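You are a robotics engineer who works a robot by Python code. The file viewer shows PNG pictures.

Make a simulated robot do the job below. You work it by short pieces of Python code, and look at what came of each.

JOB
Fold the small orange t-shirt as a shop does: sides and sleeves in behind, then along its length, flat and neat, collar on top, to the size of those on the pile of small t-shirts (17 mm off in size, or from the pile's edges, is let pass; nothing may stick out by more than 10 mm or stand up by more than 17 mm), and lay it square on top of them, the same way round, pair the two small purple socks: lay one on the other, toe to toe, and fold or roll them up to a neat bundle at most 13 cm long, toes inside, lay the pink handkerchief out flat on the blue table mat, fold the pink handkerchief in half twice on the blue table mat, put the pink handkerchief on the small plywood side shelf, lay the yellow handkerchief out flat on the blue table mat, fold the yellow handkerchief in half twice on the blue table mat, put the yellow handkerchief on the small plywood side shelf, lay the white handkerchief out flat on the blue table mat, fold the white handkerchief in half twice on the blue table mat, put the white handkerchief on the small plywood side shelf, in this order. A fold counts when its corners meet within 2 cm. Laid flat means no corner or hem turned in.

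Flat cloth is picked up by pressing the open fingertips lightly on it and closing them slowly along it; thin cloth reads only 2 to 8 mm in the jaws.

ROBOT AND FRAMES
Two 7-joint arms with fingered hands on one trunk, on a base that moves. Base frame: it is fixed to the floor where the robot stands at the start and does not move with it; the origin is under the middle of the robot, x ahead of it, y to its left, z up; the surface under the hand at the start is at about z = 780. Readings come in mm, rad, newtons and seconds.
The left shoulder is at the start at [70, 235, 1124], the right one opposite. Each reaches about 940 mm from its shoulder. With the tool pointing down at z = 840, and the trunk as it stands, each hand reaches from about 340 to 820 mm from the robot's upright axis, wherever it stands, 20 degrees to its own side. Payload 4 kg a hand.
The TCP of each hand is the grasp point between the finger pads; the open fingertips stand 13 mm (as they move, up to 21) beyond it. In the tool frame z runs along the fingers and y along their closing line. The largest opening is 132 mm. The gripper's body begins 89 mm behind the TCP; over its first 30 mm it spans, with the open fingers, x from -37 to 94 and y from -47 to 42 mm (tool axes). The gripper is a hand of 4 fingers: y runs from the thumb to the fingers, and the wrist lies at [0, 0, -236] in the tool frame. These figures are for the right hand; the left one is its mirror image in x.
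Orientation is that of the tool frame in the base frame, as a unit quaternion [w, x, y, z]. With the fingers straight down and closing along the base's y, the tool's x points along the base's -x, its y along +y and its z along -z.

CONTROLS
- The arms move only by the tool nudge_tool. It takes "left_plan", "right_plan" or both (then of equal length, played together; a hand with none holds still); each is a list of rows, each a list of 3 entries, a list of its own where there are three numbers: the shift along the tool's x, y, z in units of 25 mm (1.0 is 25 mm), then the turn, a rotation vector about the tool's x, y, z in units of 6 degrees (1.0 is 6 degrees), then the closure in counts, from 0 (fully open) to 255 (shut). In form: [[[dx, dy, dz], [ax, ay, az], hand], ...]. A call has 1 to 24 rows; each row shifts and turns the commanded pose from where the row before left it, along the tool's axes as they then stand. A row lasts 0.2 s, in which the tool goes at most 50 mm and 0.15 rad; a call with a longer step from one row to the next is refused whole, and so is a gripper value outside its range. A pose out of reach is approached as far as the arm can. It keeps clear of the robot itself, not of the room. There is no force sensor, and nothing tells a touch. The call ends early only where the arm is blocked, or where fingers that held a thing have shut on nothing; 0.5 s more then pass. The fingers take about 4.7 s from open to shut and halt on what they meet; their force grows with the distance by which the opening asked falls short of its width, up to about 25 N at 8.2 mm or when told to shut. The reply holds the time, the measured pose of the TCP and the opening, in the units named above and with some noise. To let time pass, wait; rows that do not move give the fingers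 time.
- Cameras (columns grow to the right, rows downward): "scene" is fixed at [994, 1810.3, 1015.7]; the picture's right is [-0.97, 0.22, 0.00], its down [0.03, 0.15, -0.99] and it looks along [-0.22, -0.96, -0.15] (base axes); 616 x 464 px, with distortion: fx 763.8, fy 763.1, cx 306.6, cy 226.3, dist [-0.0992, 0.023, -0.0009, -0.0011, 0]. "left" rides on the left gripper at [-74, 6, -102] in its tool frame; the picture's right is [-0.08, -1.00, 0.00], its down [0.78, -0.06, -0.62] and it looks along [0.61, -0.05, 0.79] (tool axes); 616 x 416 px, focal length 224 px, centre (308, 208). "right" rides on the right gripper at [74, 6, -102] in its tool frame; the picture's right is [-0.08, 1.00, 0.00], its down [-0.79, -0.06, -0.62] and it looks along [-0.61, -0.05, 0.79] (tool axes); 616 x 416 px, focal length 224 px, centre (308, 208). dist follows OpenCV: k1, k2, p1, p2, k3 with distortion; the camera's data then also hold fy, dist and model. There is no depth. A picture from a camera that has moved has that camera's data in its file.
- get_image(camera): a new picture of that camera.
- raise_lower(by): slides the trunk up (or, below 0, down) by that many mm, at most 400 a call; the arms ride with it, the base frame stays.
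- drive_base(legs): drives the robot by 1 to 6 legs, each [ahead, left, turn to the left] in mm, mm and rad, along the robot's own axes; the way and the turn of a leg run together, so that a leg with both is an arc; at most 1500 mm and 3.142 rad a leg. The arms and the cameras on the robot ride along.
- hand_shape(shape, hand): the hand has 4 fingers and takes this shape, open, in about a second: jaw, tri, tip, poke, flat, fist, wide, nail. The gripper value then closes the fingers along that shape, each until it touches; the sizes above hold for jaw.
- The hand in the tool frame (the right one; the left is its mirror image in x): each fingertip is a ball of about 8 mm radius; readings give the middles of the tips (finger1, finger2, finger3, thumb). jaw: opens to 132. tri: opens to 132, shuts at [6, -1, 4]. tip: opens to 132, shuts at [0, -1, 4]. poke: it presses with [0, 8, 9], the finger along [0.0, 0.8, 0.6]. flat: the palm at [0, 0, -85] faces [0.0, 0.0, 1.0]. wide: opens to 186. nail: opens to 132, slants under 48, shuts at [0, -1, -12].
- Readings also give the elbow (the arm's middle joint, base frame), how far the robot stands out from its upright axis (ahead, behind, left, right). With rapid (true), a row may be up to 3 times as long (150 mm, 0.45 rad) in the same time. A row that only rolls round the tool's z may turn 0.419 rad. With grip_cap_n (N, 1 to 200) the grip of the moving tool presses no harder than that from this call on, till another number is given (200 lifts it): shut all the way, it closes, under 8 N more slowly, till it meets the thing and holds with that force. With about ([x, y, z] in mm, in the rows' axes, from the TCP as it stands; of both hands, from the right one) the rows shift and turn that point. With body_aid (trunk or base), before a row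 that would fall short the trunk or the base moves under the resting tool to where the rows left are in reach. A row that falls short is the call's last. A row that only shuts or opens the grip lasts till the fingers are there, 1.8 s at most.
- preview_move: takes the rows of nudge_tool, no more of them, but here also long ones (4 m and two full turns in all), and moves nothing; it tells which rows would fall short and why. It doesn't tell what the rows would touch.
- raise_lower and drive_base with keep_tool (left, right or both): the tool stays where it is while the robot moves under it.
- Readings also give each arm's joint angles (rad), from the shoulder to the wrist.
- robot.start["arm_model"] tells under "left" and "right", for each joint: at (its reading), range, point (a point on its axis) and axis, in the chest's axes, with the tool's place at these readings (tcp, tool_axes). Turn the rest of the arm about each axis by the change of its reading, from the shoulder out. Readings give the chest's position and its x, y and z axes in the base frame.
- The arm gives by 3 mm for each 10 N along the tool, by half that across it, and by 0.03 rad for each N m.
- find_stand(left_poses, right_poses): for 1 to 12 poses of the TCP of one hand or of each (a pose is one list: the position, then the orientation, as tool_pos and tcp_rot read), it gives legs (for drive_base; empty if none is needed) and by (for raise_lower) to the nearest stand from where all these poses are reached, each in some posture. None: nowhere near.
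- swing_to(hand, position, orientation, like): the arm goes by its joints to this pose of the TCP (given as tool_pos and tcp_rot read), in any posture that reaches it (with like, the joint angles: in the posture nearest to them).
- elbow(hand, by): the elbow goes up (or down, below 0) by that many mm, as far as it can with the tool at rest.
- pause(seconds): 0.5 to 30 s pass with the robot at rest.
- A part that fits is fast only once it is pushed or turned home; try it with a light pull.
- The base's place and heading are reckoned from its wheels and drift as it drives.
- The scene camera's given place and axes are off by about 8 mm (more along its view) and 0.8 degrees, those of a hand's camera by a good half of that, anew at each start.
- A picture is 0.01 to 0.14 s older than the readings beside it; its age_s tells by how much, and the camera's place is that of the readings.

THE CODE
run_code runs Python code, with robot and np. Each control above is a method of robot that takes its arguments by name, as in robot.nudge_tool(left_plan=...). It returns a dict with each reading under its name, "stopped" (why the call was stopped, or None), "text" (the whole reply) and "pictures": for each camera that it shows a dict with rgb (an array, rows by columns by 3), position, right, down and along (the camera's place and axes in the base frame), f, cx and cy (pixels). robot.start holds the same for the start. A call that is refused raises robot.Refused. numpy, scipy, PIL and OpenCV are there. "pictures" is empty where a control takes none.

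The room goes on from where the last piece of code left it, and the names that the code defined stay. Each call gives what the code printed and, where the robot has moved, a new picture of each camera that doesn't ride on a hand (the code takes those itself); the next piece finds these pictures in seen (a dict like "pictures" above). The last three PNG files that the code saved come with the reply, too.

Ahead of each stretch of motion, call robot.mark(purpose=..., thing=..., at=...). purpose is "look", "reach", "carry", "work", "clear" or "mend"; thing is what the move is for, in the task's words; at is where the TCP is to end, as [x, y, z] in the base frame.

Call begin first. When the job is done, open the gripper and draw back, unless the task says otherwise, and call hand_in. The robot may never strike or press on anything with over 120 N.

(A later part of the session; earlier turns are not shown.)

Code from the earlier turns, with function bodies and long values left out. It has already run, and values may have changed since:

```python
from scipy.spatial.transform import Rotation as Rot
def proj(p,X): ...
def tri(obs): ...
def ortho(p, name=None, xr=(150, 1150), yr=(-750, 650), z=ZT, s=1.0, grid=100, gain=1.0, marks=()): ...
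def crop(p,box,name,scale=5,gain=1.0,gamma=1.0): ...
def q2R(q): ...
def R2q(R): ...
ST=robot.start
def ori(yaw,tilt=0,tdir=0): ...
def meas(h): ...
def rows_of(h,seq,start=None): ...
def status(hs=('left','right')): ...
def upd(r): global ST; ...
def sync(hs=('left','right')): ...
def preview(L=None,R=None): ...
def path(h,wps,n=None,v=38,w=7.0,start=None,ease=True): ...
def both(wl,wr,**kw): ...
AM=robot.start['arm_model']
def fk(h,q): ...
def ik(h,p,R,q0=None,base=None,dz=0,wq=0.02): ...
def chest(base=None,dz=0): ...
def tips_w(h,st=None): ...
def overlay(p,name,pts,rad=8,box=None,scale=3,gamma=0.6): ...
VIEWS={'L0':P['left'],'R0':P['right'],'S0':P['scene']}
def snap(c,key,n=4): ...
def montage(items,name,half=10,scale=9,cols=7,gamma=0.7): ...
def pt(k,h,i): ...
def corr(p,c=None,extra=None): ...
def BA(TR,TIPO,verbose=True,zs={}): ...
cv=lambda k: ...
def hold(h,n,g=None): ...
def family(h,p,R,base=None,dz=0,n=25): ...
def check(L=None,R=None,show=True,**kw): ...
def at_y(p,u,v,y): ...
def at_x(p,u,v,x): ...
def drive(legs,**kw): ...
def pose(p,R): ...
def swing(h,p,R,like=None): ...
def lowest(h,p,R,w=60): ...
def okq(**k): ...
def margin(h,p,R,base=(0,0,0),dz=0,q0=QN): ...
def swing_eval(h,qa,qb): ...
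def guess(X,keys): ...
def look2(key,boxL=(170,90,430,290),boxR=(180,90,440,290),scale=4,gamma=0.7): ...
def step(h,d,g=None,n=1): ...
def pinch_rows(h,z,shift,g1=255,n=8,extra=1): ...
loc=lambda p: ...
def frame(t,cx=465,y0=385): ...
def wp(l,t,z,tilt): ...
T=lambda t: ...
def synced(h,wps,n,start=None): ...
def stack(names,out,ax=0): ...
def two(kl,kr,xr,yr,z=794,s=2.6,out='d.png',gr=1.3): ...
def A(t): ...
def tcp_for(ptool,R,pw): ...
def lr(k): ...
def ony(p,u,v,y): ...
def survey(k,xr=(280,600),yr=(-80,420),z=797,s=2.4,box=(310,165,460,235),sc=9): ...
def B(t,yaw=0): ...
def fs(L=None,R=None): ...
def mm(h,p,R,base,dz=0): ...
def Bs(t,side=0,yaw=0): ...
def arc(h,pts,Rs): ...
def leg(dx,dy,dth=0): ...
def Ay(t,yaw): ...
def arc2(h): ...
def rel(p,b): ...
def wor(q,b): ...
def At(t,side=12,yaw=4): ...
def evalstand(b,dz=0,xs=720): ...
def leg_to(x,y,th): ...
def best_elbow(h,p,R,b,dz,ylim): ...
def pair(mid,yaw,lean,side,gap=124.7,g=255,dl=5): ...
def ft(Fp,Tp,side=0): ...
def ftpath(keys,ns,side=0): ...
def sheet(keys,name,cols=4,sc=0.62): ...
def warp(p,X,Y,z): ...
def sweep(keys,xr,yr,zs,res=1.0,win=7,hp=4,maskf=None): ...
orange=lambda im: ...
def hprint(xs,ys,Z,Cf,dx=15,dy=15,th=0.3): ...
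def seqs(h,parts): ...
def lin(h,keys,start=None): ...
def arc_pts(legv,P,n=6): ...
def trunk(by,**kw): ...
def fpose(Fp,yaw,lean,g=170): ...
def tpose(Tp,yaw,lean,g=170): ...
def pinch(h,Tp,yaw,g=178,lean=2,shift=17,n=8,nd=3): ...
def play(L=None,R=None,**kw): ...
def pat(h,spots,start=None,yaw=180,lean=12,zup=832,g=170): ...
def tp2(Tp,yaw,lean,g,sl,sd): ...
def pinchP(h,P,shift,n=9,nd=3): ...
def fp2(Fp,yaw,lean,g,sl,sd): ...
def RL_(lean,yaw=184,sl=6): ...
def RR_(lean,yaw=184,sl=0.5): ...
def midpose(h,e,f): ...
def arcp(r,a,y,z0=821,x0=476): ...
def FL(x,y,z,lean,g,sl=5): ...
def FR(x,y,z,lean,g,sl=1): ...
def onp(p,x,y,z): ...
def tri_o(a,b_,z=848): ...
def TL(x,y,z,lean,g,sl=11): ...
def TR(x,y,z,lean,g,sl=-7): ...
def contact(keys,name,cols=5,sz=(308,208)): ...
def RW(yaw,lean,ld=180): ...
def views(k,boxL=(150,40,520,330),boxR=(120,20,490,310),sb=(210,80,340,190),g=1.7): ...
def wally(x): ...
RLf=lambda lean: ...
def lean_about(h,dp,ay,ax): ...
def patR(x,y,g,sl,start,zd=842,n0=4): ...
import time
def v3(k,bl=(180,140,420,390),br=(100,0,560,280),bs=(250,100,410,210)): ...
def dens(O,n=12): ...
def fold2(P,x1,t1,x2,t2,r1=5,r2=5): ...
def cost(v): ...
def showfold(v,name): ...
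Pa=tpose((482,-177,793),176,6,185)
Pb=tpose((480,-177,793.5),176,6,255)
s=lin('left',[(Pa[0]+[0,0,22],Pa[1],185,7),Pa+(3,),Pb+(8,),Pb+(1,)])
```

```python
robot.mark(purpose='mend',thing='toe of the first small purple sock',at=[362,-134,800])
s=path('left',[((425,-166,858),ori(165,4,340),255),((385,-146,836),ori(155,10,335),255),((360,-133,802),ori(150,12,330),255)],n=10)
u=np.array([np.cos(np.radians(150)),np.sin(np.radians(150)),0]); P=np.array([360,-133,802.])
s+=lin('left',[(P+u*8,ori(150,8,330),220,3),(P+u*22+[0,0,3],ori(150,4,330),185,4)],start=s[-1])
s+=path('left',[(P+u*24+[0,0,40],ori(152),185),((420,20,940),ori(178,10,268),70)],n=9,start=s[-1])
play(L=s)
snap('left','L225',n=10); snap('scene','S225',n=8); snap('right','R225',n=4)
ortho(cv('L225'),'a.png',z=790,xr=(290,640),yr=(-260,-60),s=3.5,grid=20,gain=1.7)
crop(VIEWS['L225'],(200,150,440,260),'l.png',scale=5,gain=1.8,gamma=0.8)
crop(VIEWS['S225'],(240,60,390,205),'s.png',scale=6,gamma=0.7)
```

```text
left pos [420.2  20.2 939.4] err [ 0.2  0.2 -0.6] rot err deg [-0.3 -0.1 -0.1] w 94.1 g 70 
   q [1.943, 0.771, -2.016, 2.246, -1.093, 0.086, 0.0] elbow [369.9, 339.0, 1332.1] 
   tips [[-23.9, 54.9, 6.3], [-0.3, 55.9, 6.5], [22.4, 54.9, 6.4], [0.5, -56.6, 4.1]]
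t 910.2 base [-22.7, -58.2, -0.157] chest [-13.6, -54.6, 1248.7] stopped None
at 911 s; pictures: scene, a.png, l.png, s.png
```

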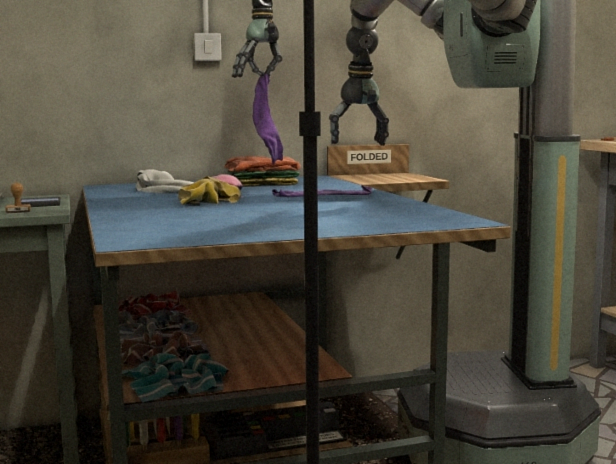

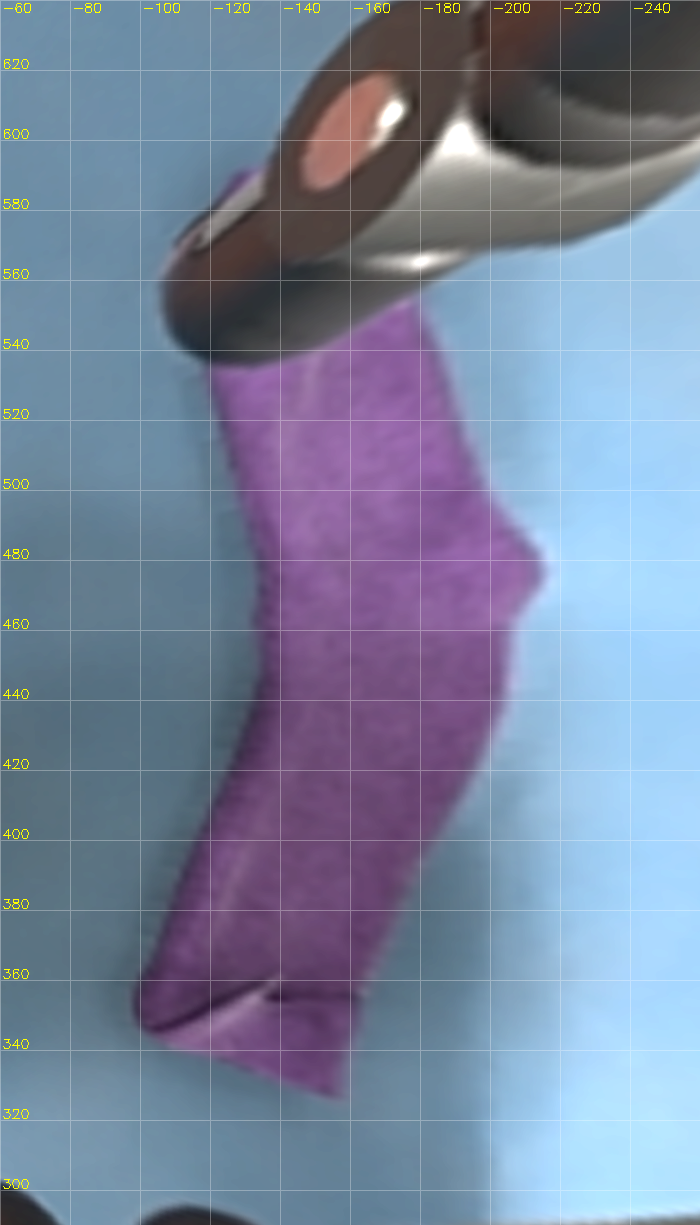

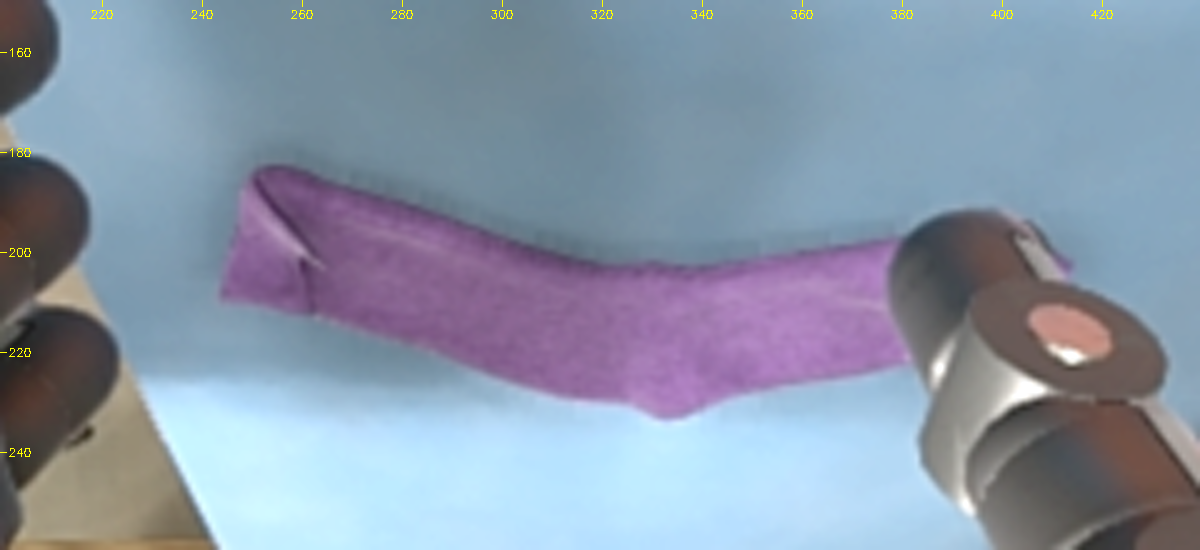

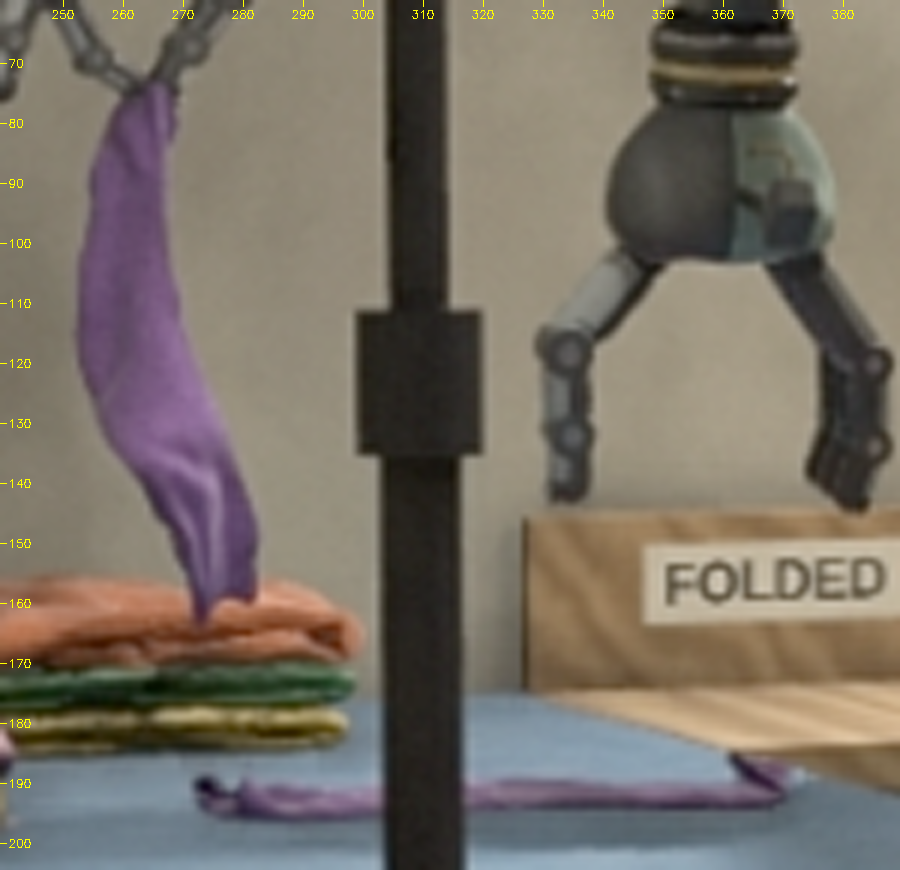

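```python
robot.mark(purpose='carry',thing='second small purple sock',at=[385,-155,1075])
b=ST['robot x, y, heading']; print([mm('right',np.array([385,-155,1075.]),ori(y,t,180),b) for y,t in [(8,25),(0,28),(-8,32)]])
play(R=path('right',[((490,-230,1105),ori(6,14,180),255),((385,-155,1075),ori(2,28,180),255)],n=13))
time.sleep(2.5)
snap('left','L226',n=2); snap('right','R226',n=2); snap('scene','S226',n=2)
snap('left','L226',n=6); snap('right','R226',n=6); snap('scene','S226',n=8)
crop(VIEWS['R226'],(240,0,560,240),'r.png',scale=4,gain=1.9,gamma=0.8)
crop(VIEWS['L226'],(200,150,400,390),'l.png',scale=4.5,gain=1.8,gamma=0.8)
crop(VIEWS['S226'],(270,60,410,205),'s.png',scale=6,gamma=0.7)
```

```text
[0.25, 0.18, 0.13]
right pos [ 385.1 -155.3 1074.2] err [ 0.1 -0.3 -0.8] rot err deg [ 0.2 -0.5  0.2] w 10.8 g 255 
   q [2.203, 0.098, -2.098, 1.63, -1.267, 1.058, 2.738] elbow [291.0, -358.0, 1441.0] 
   tips [[22.8, 78.0, 3.4], [0.2, 5.4, 0.9], [-23.1, 76.4, 1.9], [-0.6, -12.0, 1.9]]
t 914.0 base [-22.7, -58.3, -0.157] chest [-13.9, -53.8, 1249.9] stopped None
at 917 s; pictures: scene, r.png, l.png, s.png
```

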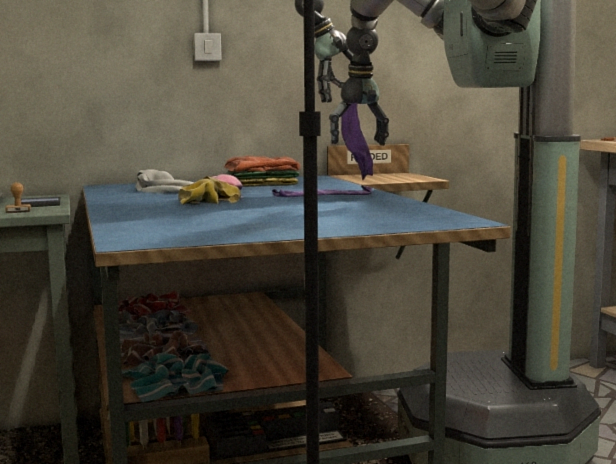

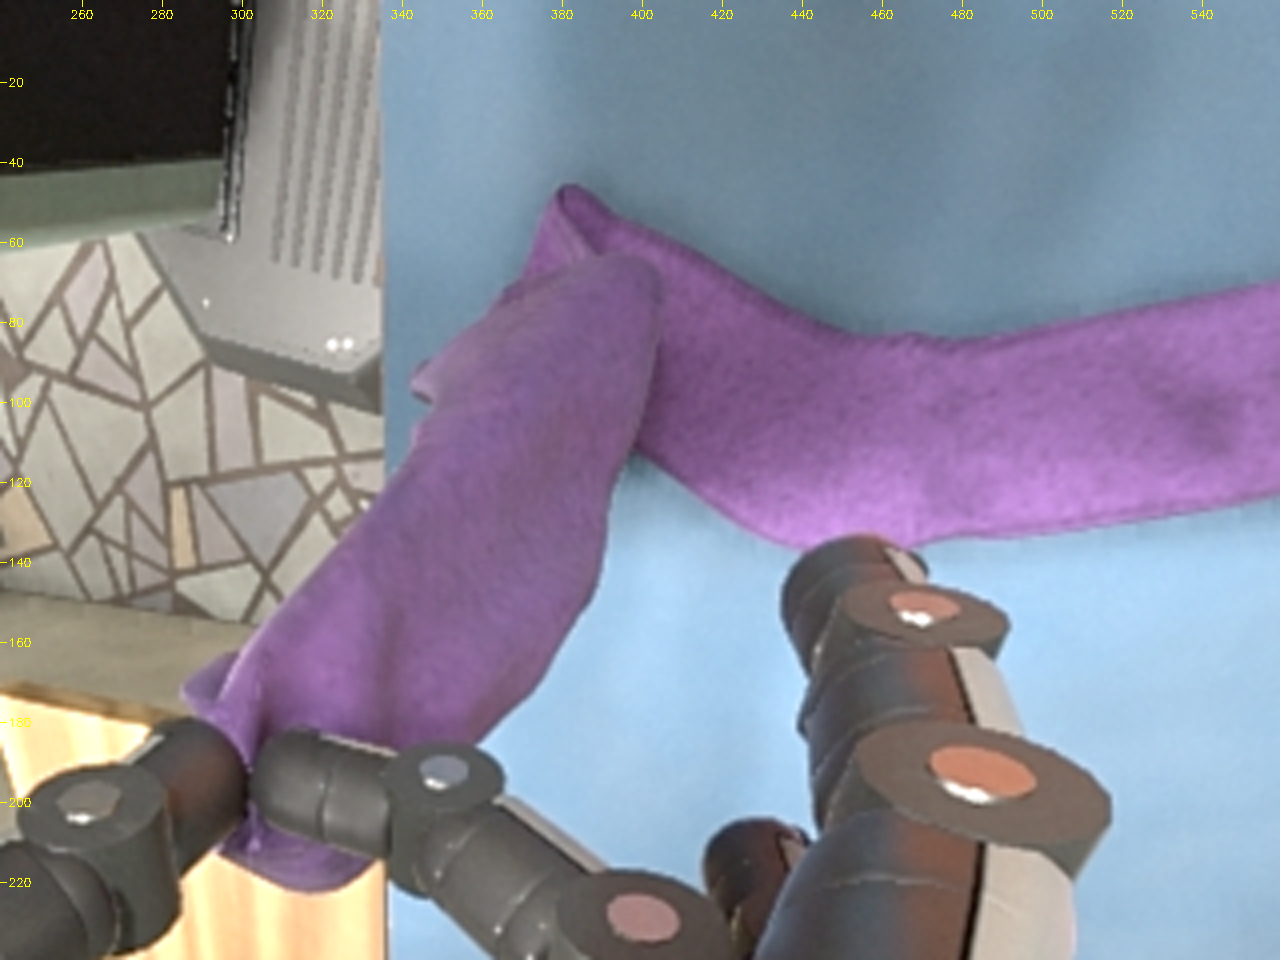

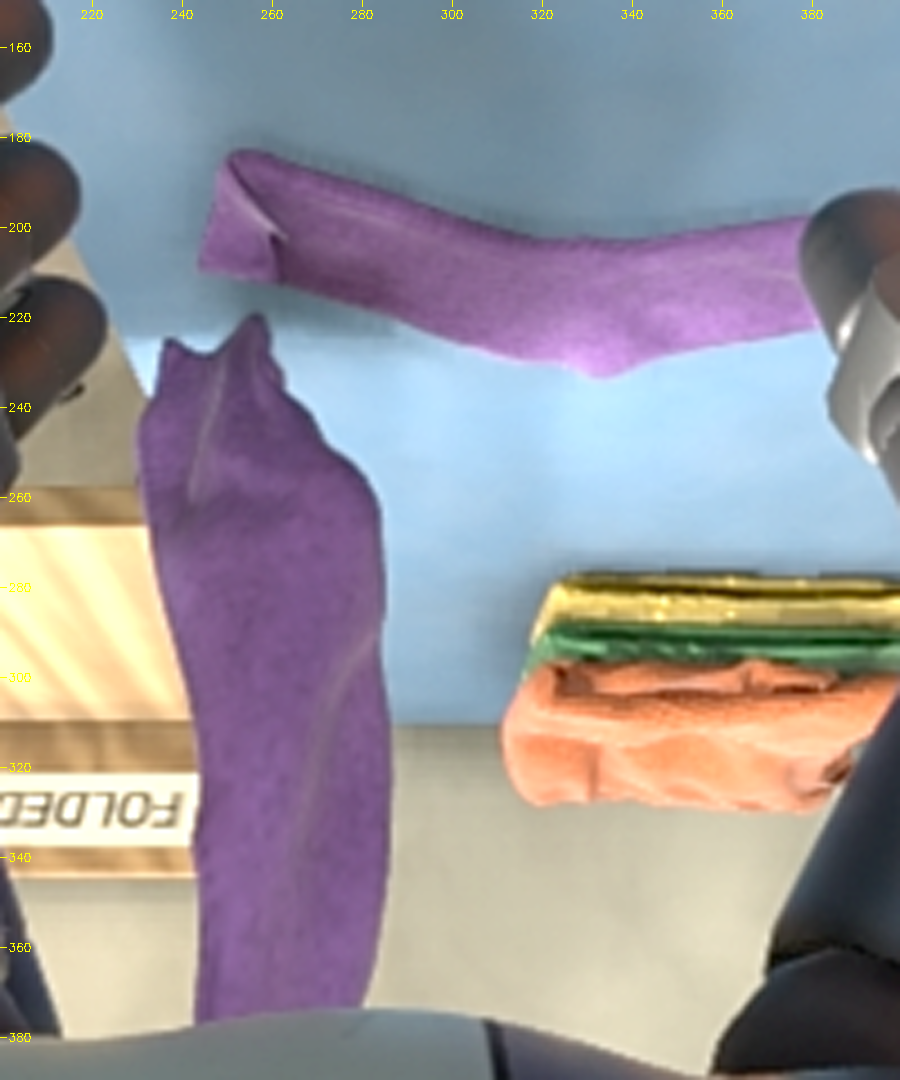

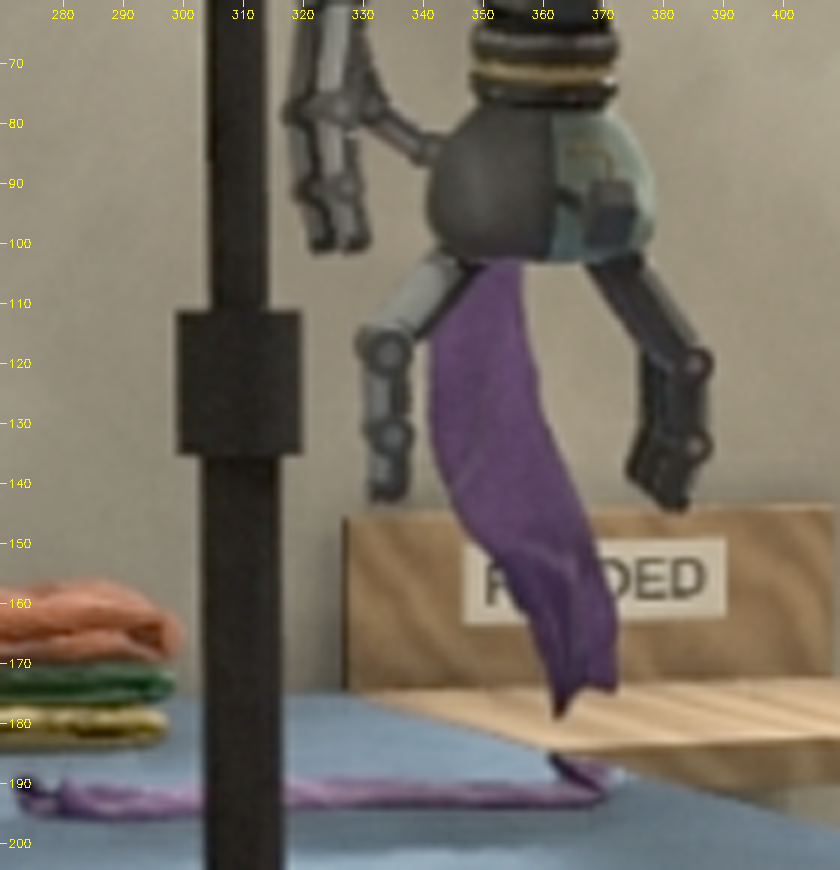

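```python
L_,R_,S_=cv('L226'),cv('R226'),cv('S226')
for nm,obs in [('tip1',[(L_,257,219),(S_,363.5,181)]),('tip2',[(L_,237,225),(S_,373,176.5)]),('bulge',[(L_,277,256),(R_,400,66)]),('bulge b',[(L_,283,285),(R_,402,80)]),('back',[(L_,286,320),(S_,342.5,122)]),('front',[(L_,243,320),(S_,358,122)]),('front2',[(L_,231,250),(S_,372,163)])]:
    X,e=tri(obs); print(nm,X,e,'R',proj(R_,X),'S',proj(S_,X)-[1,1.5])
snap('left','L226',n=20); crop(VIEWS['L226'],(215,205,305,380),'l.png',scale=6,gain=2.8,gamma=1.1)
snap('right','R226',n=20); crop(VIEWS['R226'],(275,45,425,230),'r.png',scale=6,gain=2.6,gamma=1.1)
snap('scene','S226',n=30); crop(VIEWS['S226'],(325,95,395,200),'s.png',scale=10,gain=2.2,gamma=1.0)
```

```text
tip1 [ 353.3 -149.5  814.3] [array([0.4, 0.1]), array([0.2, 0. ])] R [373.8  92.2] S [362.7 179.5]
tip2 [ 325.6 -150.9  825.6] [array([0.5, 0.1]), array([ 0.3, -0. ])] R [352.4  93.4] S [372.3 175. ]
bulge [ 394.6 -108.1  899.4] [array([ 0.1, -0. ]), array([-0.1, -0. ])] R [399.9  66. ] S [352.6 149.3]
bulge b [ 403.3 -115.5  929.5] [array([-0.1,  0. ]), array([0.1, 0. ])] R [402.1  80. ] S [348.6 137.8]
back [ 415.3 -117.5  969.3] [array([6. , 7.2]), array([2.4, 2.2])] R [408.9  92.6] S [343.9 122.7]
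front [380.2 -93.5 973. ] [array([7.1, 3.4]), array([2.5, 0.8])] R [366.1  53.7] S [359.5 121.3]
front2 [ 323.9 -161.9  861.6] [array([1.1, 0.2]), array([ 0.6, -0. ])] R [341.7 107.6] S [371.6 161.5]
at 917 s; pictures: l.png, r.png, s.png
```

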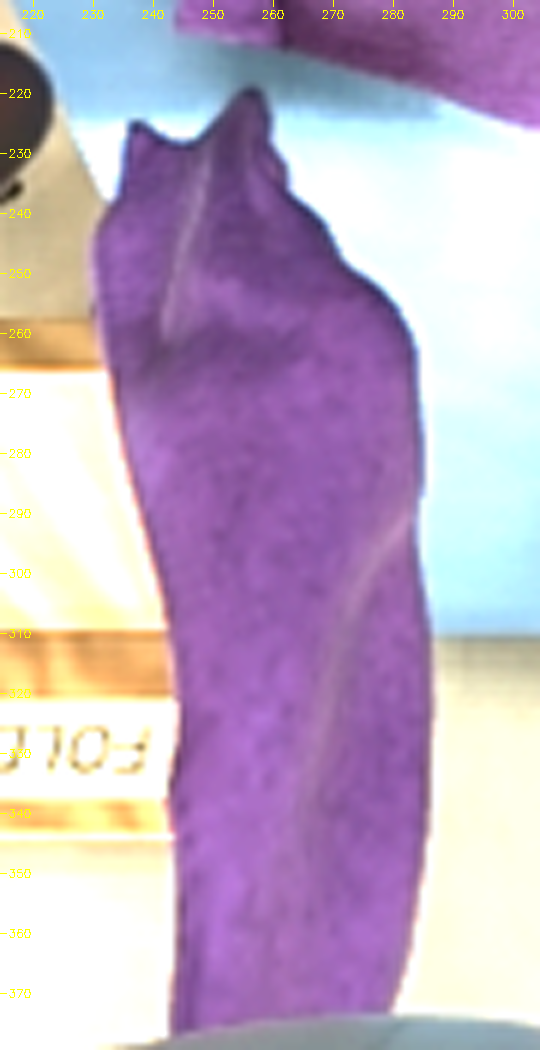

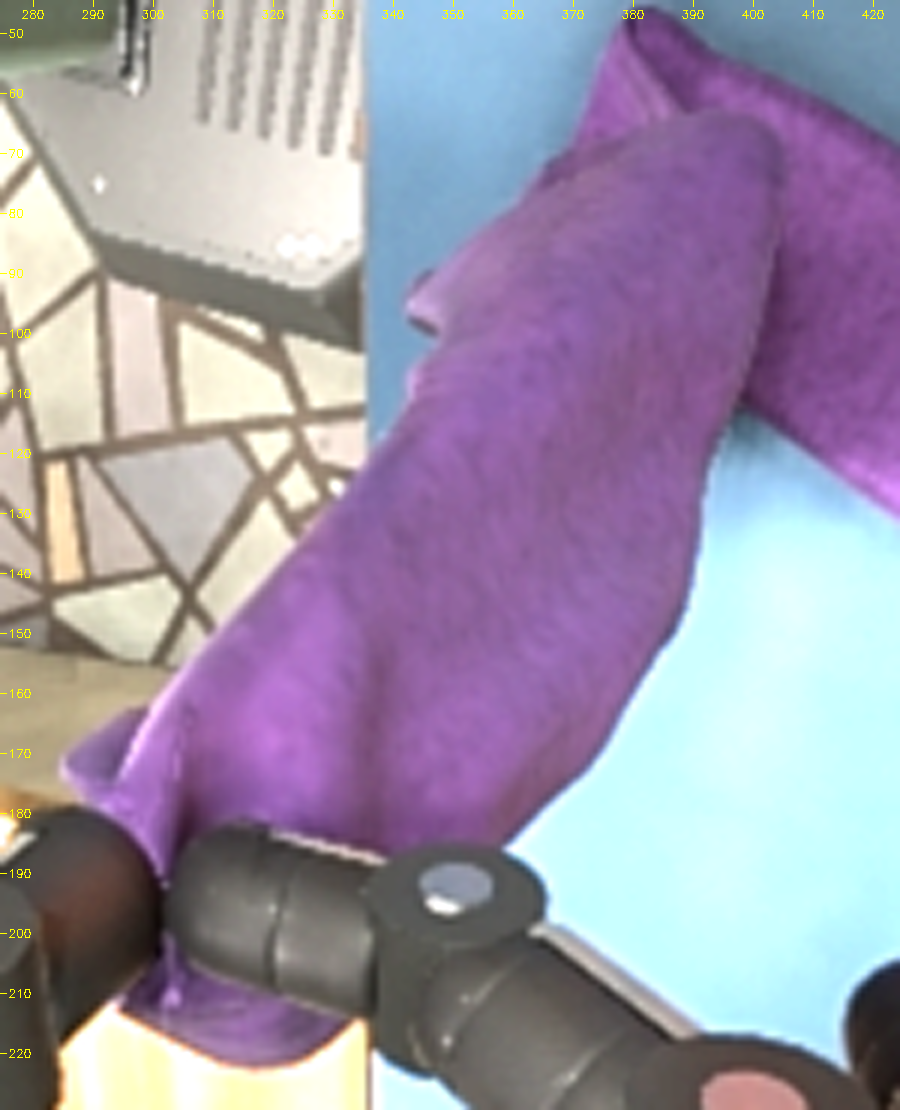

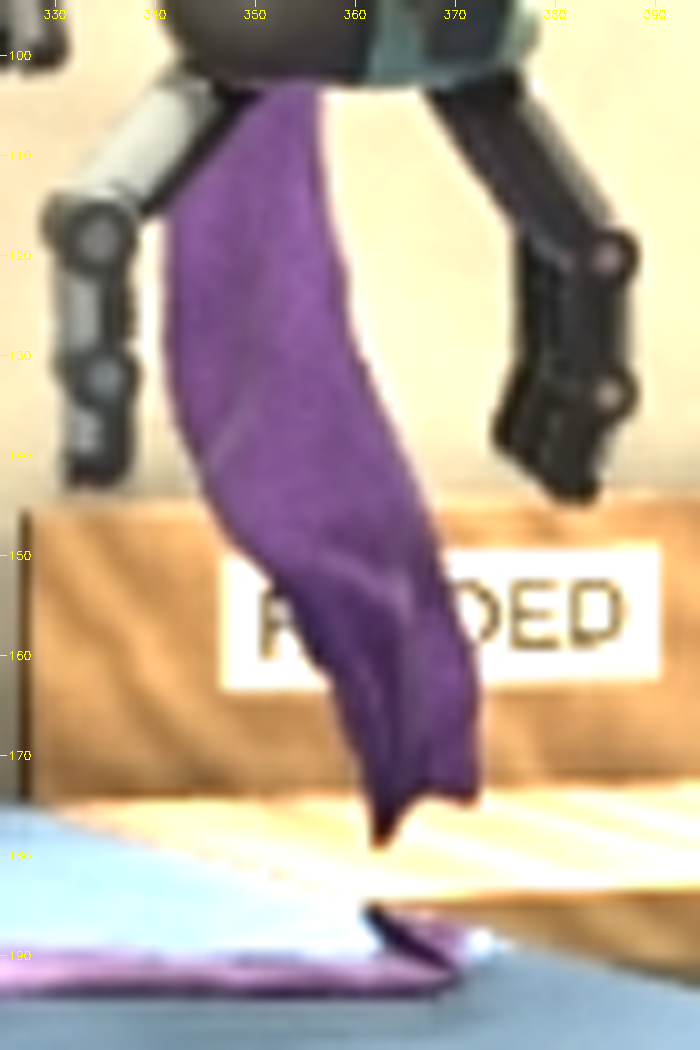

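```python
b=ST['robot x, y, heading']
print(AM['right']['range'])
for yw in (250,262,275):
    print(yw,[mm('right',np.array(p,float),ori(yw,t,180),b) for p,t in [((340,-175,1080),0),((340,-175,1080),15),((420,-185,1000),10),((500,-175,900),5),((595,-150,805),0)]])
W=[((385,-175,1088),ori(80,16,180),255),((365,-185,1088),ori(170,12,180),255),((342,-175,1080),ori(262,12,180),255)]
s=path('right',W,w=8.0); print(len(s)); print(check(R=s))
```

```text
[[-1.15192, 2.96706], [-0.40143, 2.56563], [-2.56563, 2.56563], [0.03491, 2.51327], [-1.46608, 1.46608], [-2.00713, 2.00713], [-3.00197, 3.00197]]
250 [0.27, 0.35, 0.35, 0.39, 0.28]
262 [0.27, 0.35, 0.35, 0.35, 0.28]
275 [0.27, 0.35, 0.41, 0.35, 0.28]
37
every row is in reach
True
at 917 s; pictures: scene
```

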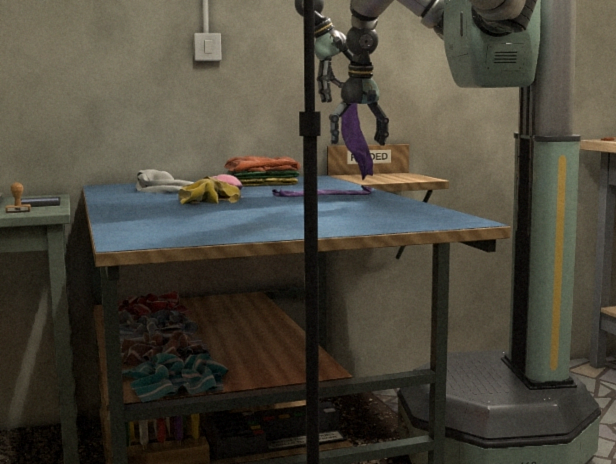

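```python
robot.mark(purpose='carry',thing='second small purple sock',at=[342,-175,1080])
play(R=s)
time.sleep(2.5)
snap('left','L227',n=2); snap('right','R227',n=2); snap('scene','S227',n=2)
snap('left','L227',n=6); snap('right','R227',n=6); snap('scene','S227',n=8)
crop(VIEWS['R227'],(160,0,480,240),'r.png',scale=4,gain=1.9,gamma=0.8)
crop(VIEWS['L227'],(190,150,390,390),'l.png',scale=4.5,gain=1.8,gamma=0.8)
crop(VIEWS['S227'],(270,60,410,205),'s.png',scale=6,gamma=0.7)
```

```text
right pos [ 341.2 -174.9 1079.2] err [-0.8  0.1 -0.8] rot err deg [ 0.2 -0.5  0.5] w 10.1 g 255 
   q [2.525, 0.244, -2.215, 2.108, -0.768, 0.813, -1.347] elbow [206.9, -398.1, 1515.8] 
   tips [[22.8, 78.0, 3.4], [0.2, 5.4, 0.9], [-23.1, 76.4, 1.9], [-0.6, -12.0, 1.9]]
t 926.3 base [-22.7, -58.3, -0.157] chest [-14.4, -54.2, 1249.0] stopped None
at 927 s; pictures: scene, r.png, l.png, s.png
```

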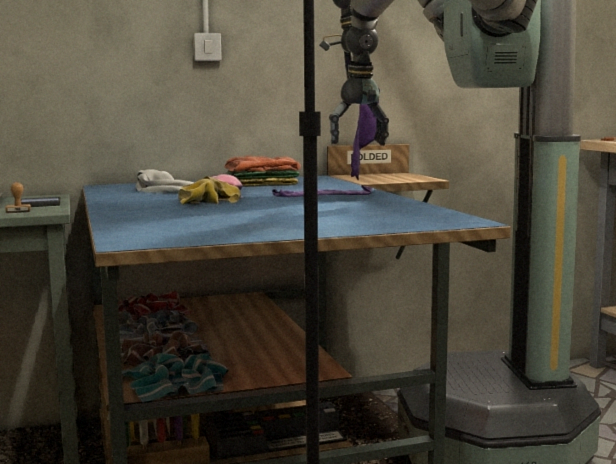

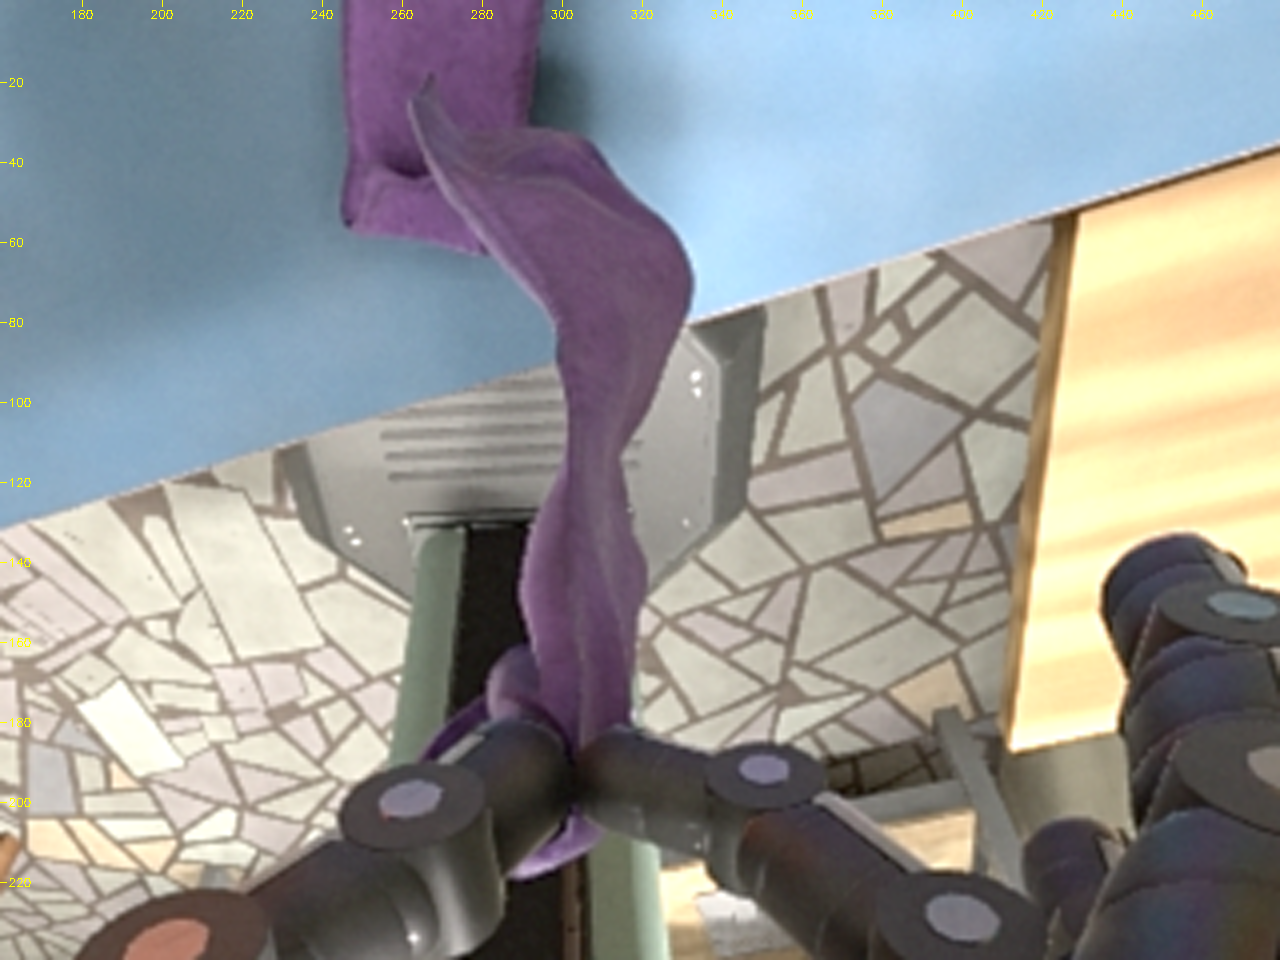

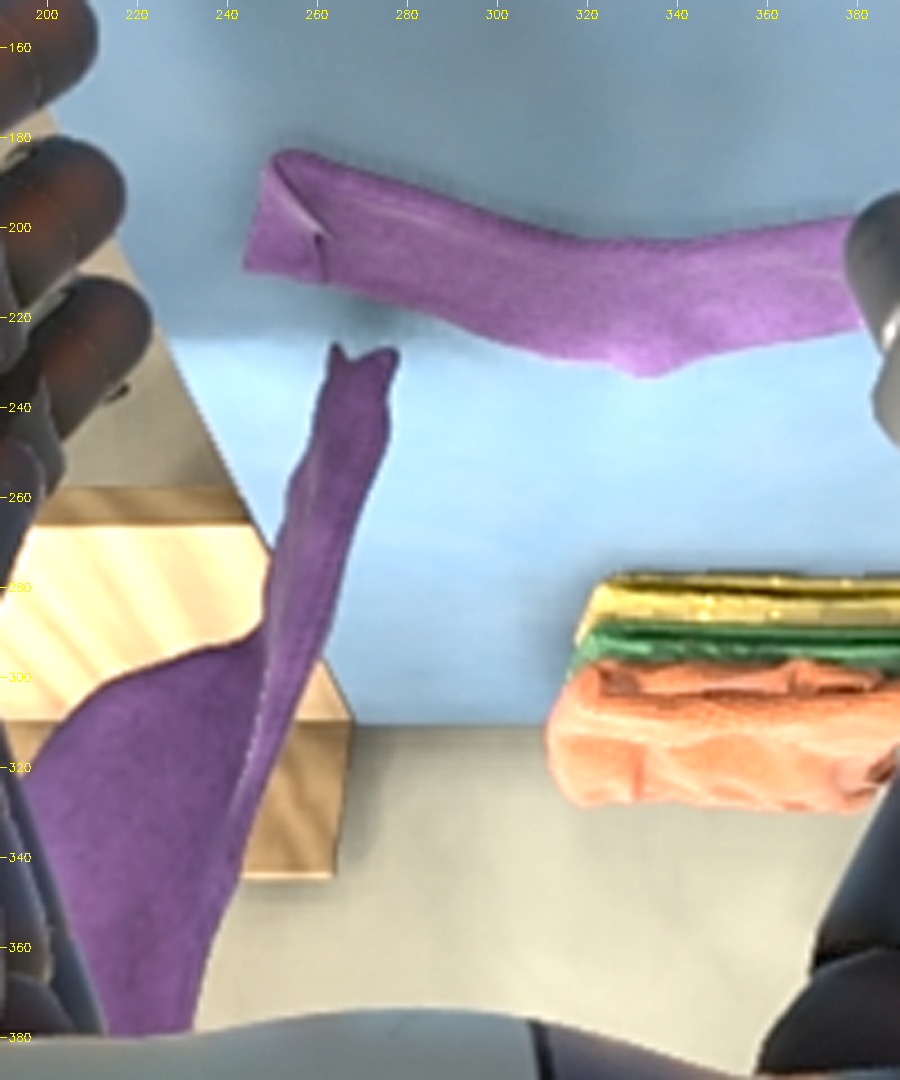

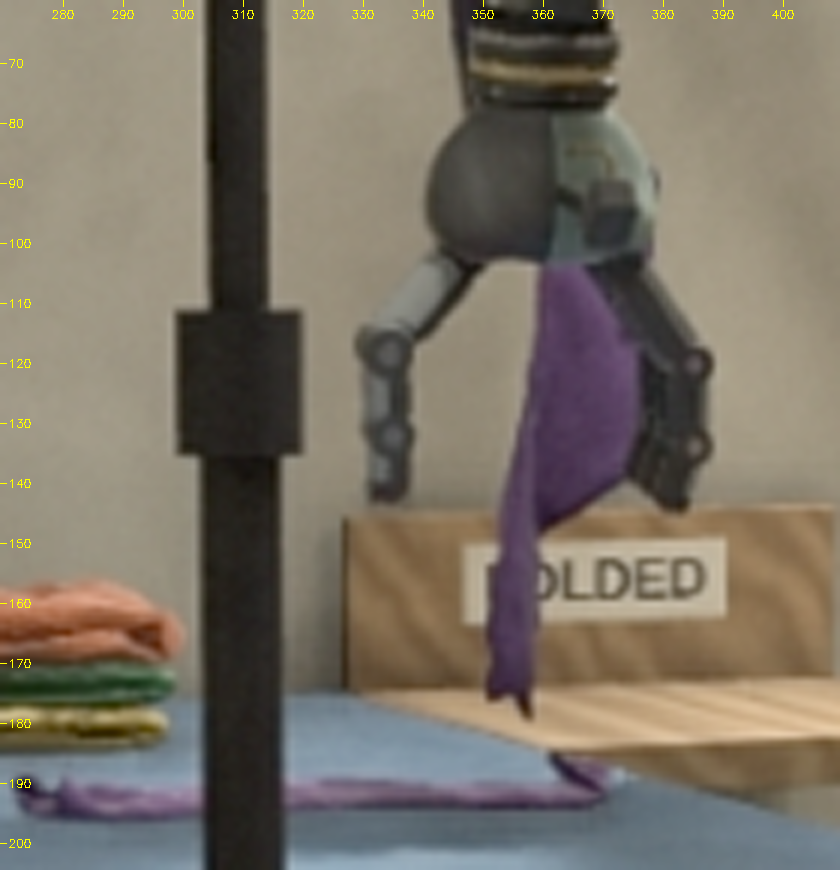

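```python
L_,R_,S_=cv('L227'),cv('R227'),cv('S227'); T=meas('right')[0]
Rz=Rot.from_euler('z',42,degrees=True)
for nm,obs in [('tip1',[(L_,264,223),(S_,358.5,181)]),('tip2',[(L_,277,227),(S_,352,177.5),(R_,267,17)]),('heel',[(L_,197,322),(S_,377,133)]),('kink',[(L_,248,290),(S_,360,149)])]:
    X,e=tri(obs); print(nm,X,e,'rel',X-T,'turned',Rz.apply(X-T))
b=ST['robot x, y, heading']
for yw in (296,304,312):
    print(yw,[mm('right',np.array(p,float),ori(yw,t,180),b) for p,t in [((340,-175,1060),12),((420,-185,1000),10),((500,-175,900),5),((585,-150,805),0)]])
ortho(cv('R226'),'a.png',z=790,xr=(290,640),yr=(-260,-60),s=3.5,grid=20,gain=1.7)
```

```text
tip1 [ 363.3 -160.2  813.5] [array([0.9, 0.3]), array([0.5, 0.1])] rel [  22.1   14.7 -265.7] turned [   6.6   25.7 -265.7]
tip2 [ 386.6 -147.5  826.8] [array([ 1.6, -1.3]), array([ 0.2, -0.6]), array([1.3, 1.6])] rel [  45.4   27.4 -252.4] turned [  15.4   50.8 -252.4]
heel [ 291.1 -208.7  942.1] [array([ 3.4, -0.7]), array([ 1.4, -0.5])] rel [ -50.1  -33.8 -137.1] turned [ -14.6  -58.6 -137.1]
kink [ 344.3 -212.   897.5] [array([-0.3, -0.1]), array([-0.2, -0. ])] rel [   3.1  -37.1 -181.7] turned [  27.1  -25.5 -181.7]
296 [0.35, 0.35, 0.35, 0.32]
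304 [0.42, 0.35, 0.35, 0.29]
312 [0.41, 0.35, 0.35, 0.23]
at 927 s; pictures: a.png
```

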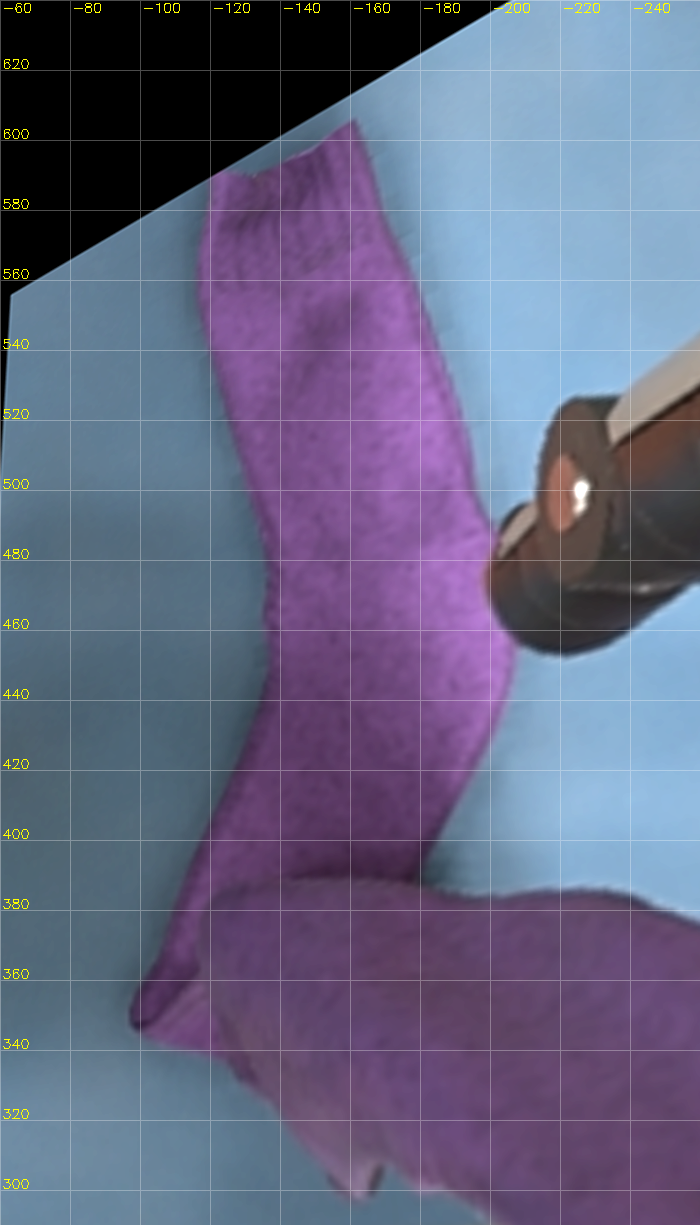

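```python
robot.mark(purpose='carry',thing='second small purple sock',at=[480,-178,905])
s=path('right',[((326,-174,1078),ori(308,12,180),255)],n=8)
play(R=s,quiet=True); time.sleep(1.5)
snap('left','L228',n=2); snap('scene','S228',n=2); snap('left','L228',n=4); snap('scene','S228',n=4)
crop(VIEWS['L228'],(190,150,330,330),'l.png',scale=5,gain=1.8,gamma=0.8)
crop(VIEWS['S228'],(320,100,410,205),'s.png',scale=8,gamma=0.7)
```

```text
at 929 s; pictures: scene, l.png, s.png
```

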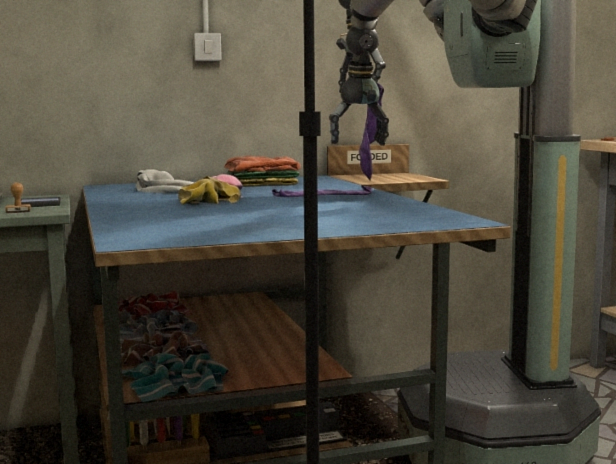

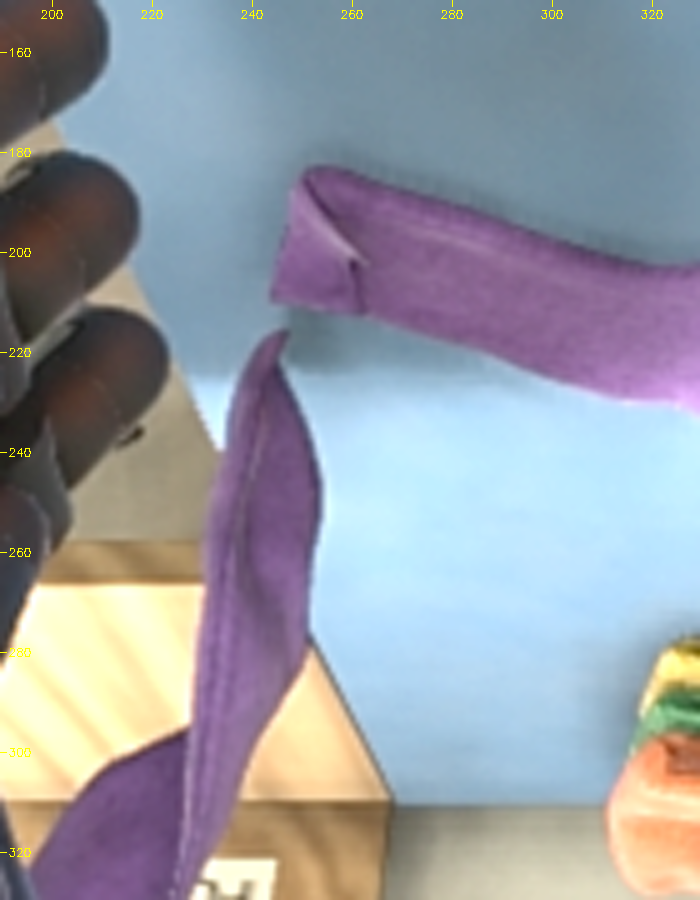

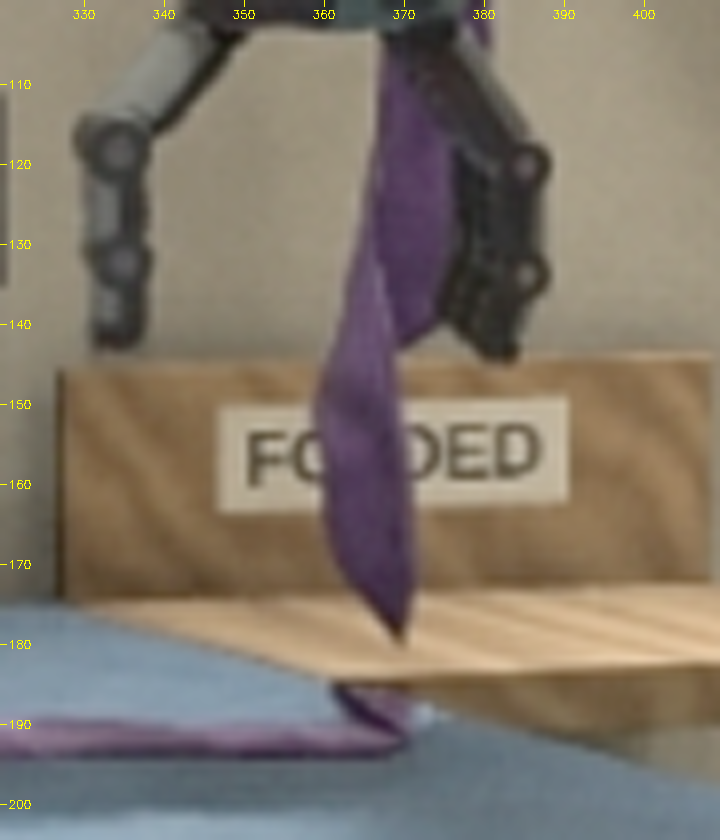

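```python
print(tri([(cv('L228'),247,215.5),(cv('S228'),370.5,182)]))
robot.mark(purpose='carry',thing='second small purple sock',at=[482,-178,905])
s=lin('right',[((320,-173,1058),ori(308,12,180),255,3)])
s+=path('right',[((348,-176,1036),ori(308,12,180),255),((410,-184,978),ori(308,10,180),255),((482,-178,905),ori(308,7,180),255)],n=12,start=s[-1])
play(R=s)
snap('left','L229',n=6); snap('right','R229',n=6); snap('scene','S229',n=8)
crop(VIEWS['L229'],(220,160,420,330),'l.png',scale=5,gain=1.8,gamma=0.8)
crop(VIEWS['R229'],(120,0,480,240),'r.png',scale=3.2,gain=1.8,gamma=0.8)
crop(VIEWS['S229'],(260,130,400,205),'s.png',scale=7,gamma=0.7)
```

```text
(array([ 336.8, -144.6,  811.5]), [array([-0.8, -0.2]), array([-0.4, -0. ])])
right pos [ 483.4 -176.7  905.8] err [1.4 1.3 0.8] rot err deg [ 0.  -0.3  0.4] w 10.1 g 255 
   q [2.002, 0.07, -2.318, 1.607, -0.864, 0.511, -2.457] elbow [327.1, -358.1, 1374.0] 
   tips [[22.8, 78.0, 3.4], [0.2, 5.4, 0.9], [-23.1, 76.4, 1.9], [-0.6, -12.0, 1.9]]
t 932.7 base [-22.7, -58.3, -0.157] chest [-13.8, -53.8, 1249.4] stopped None
at 933 s; pictures: scene, l.png, r.png, s.png
```

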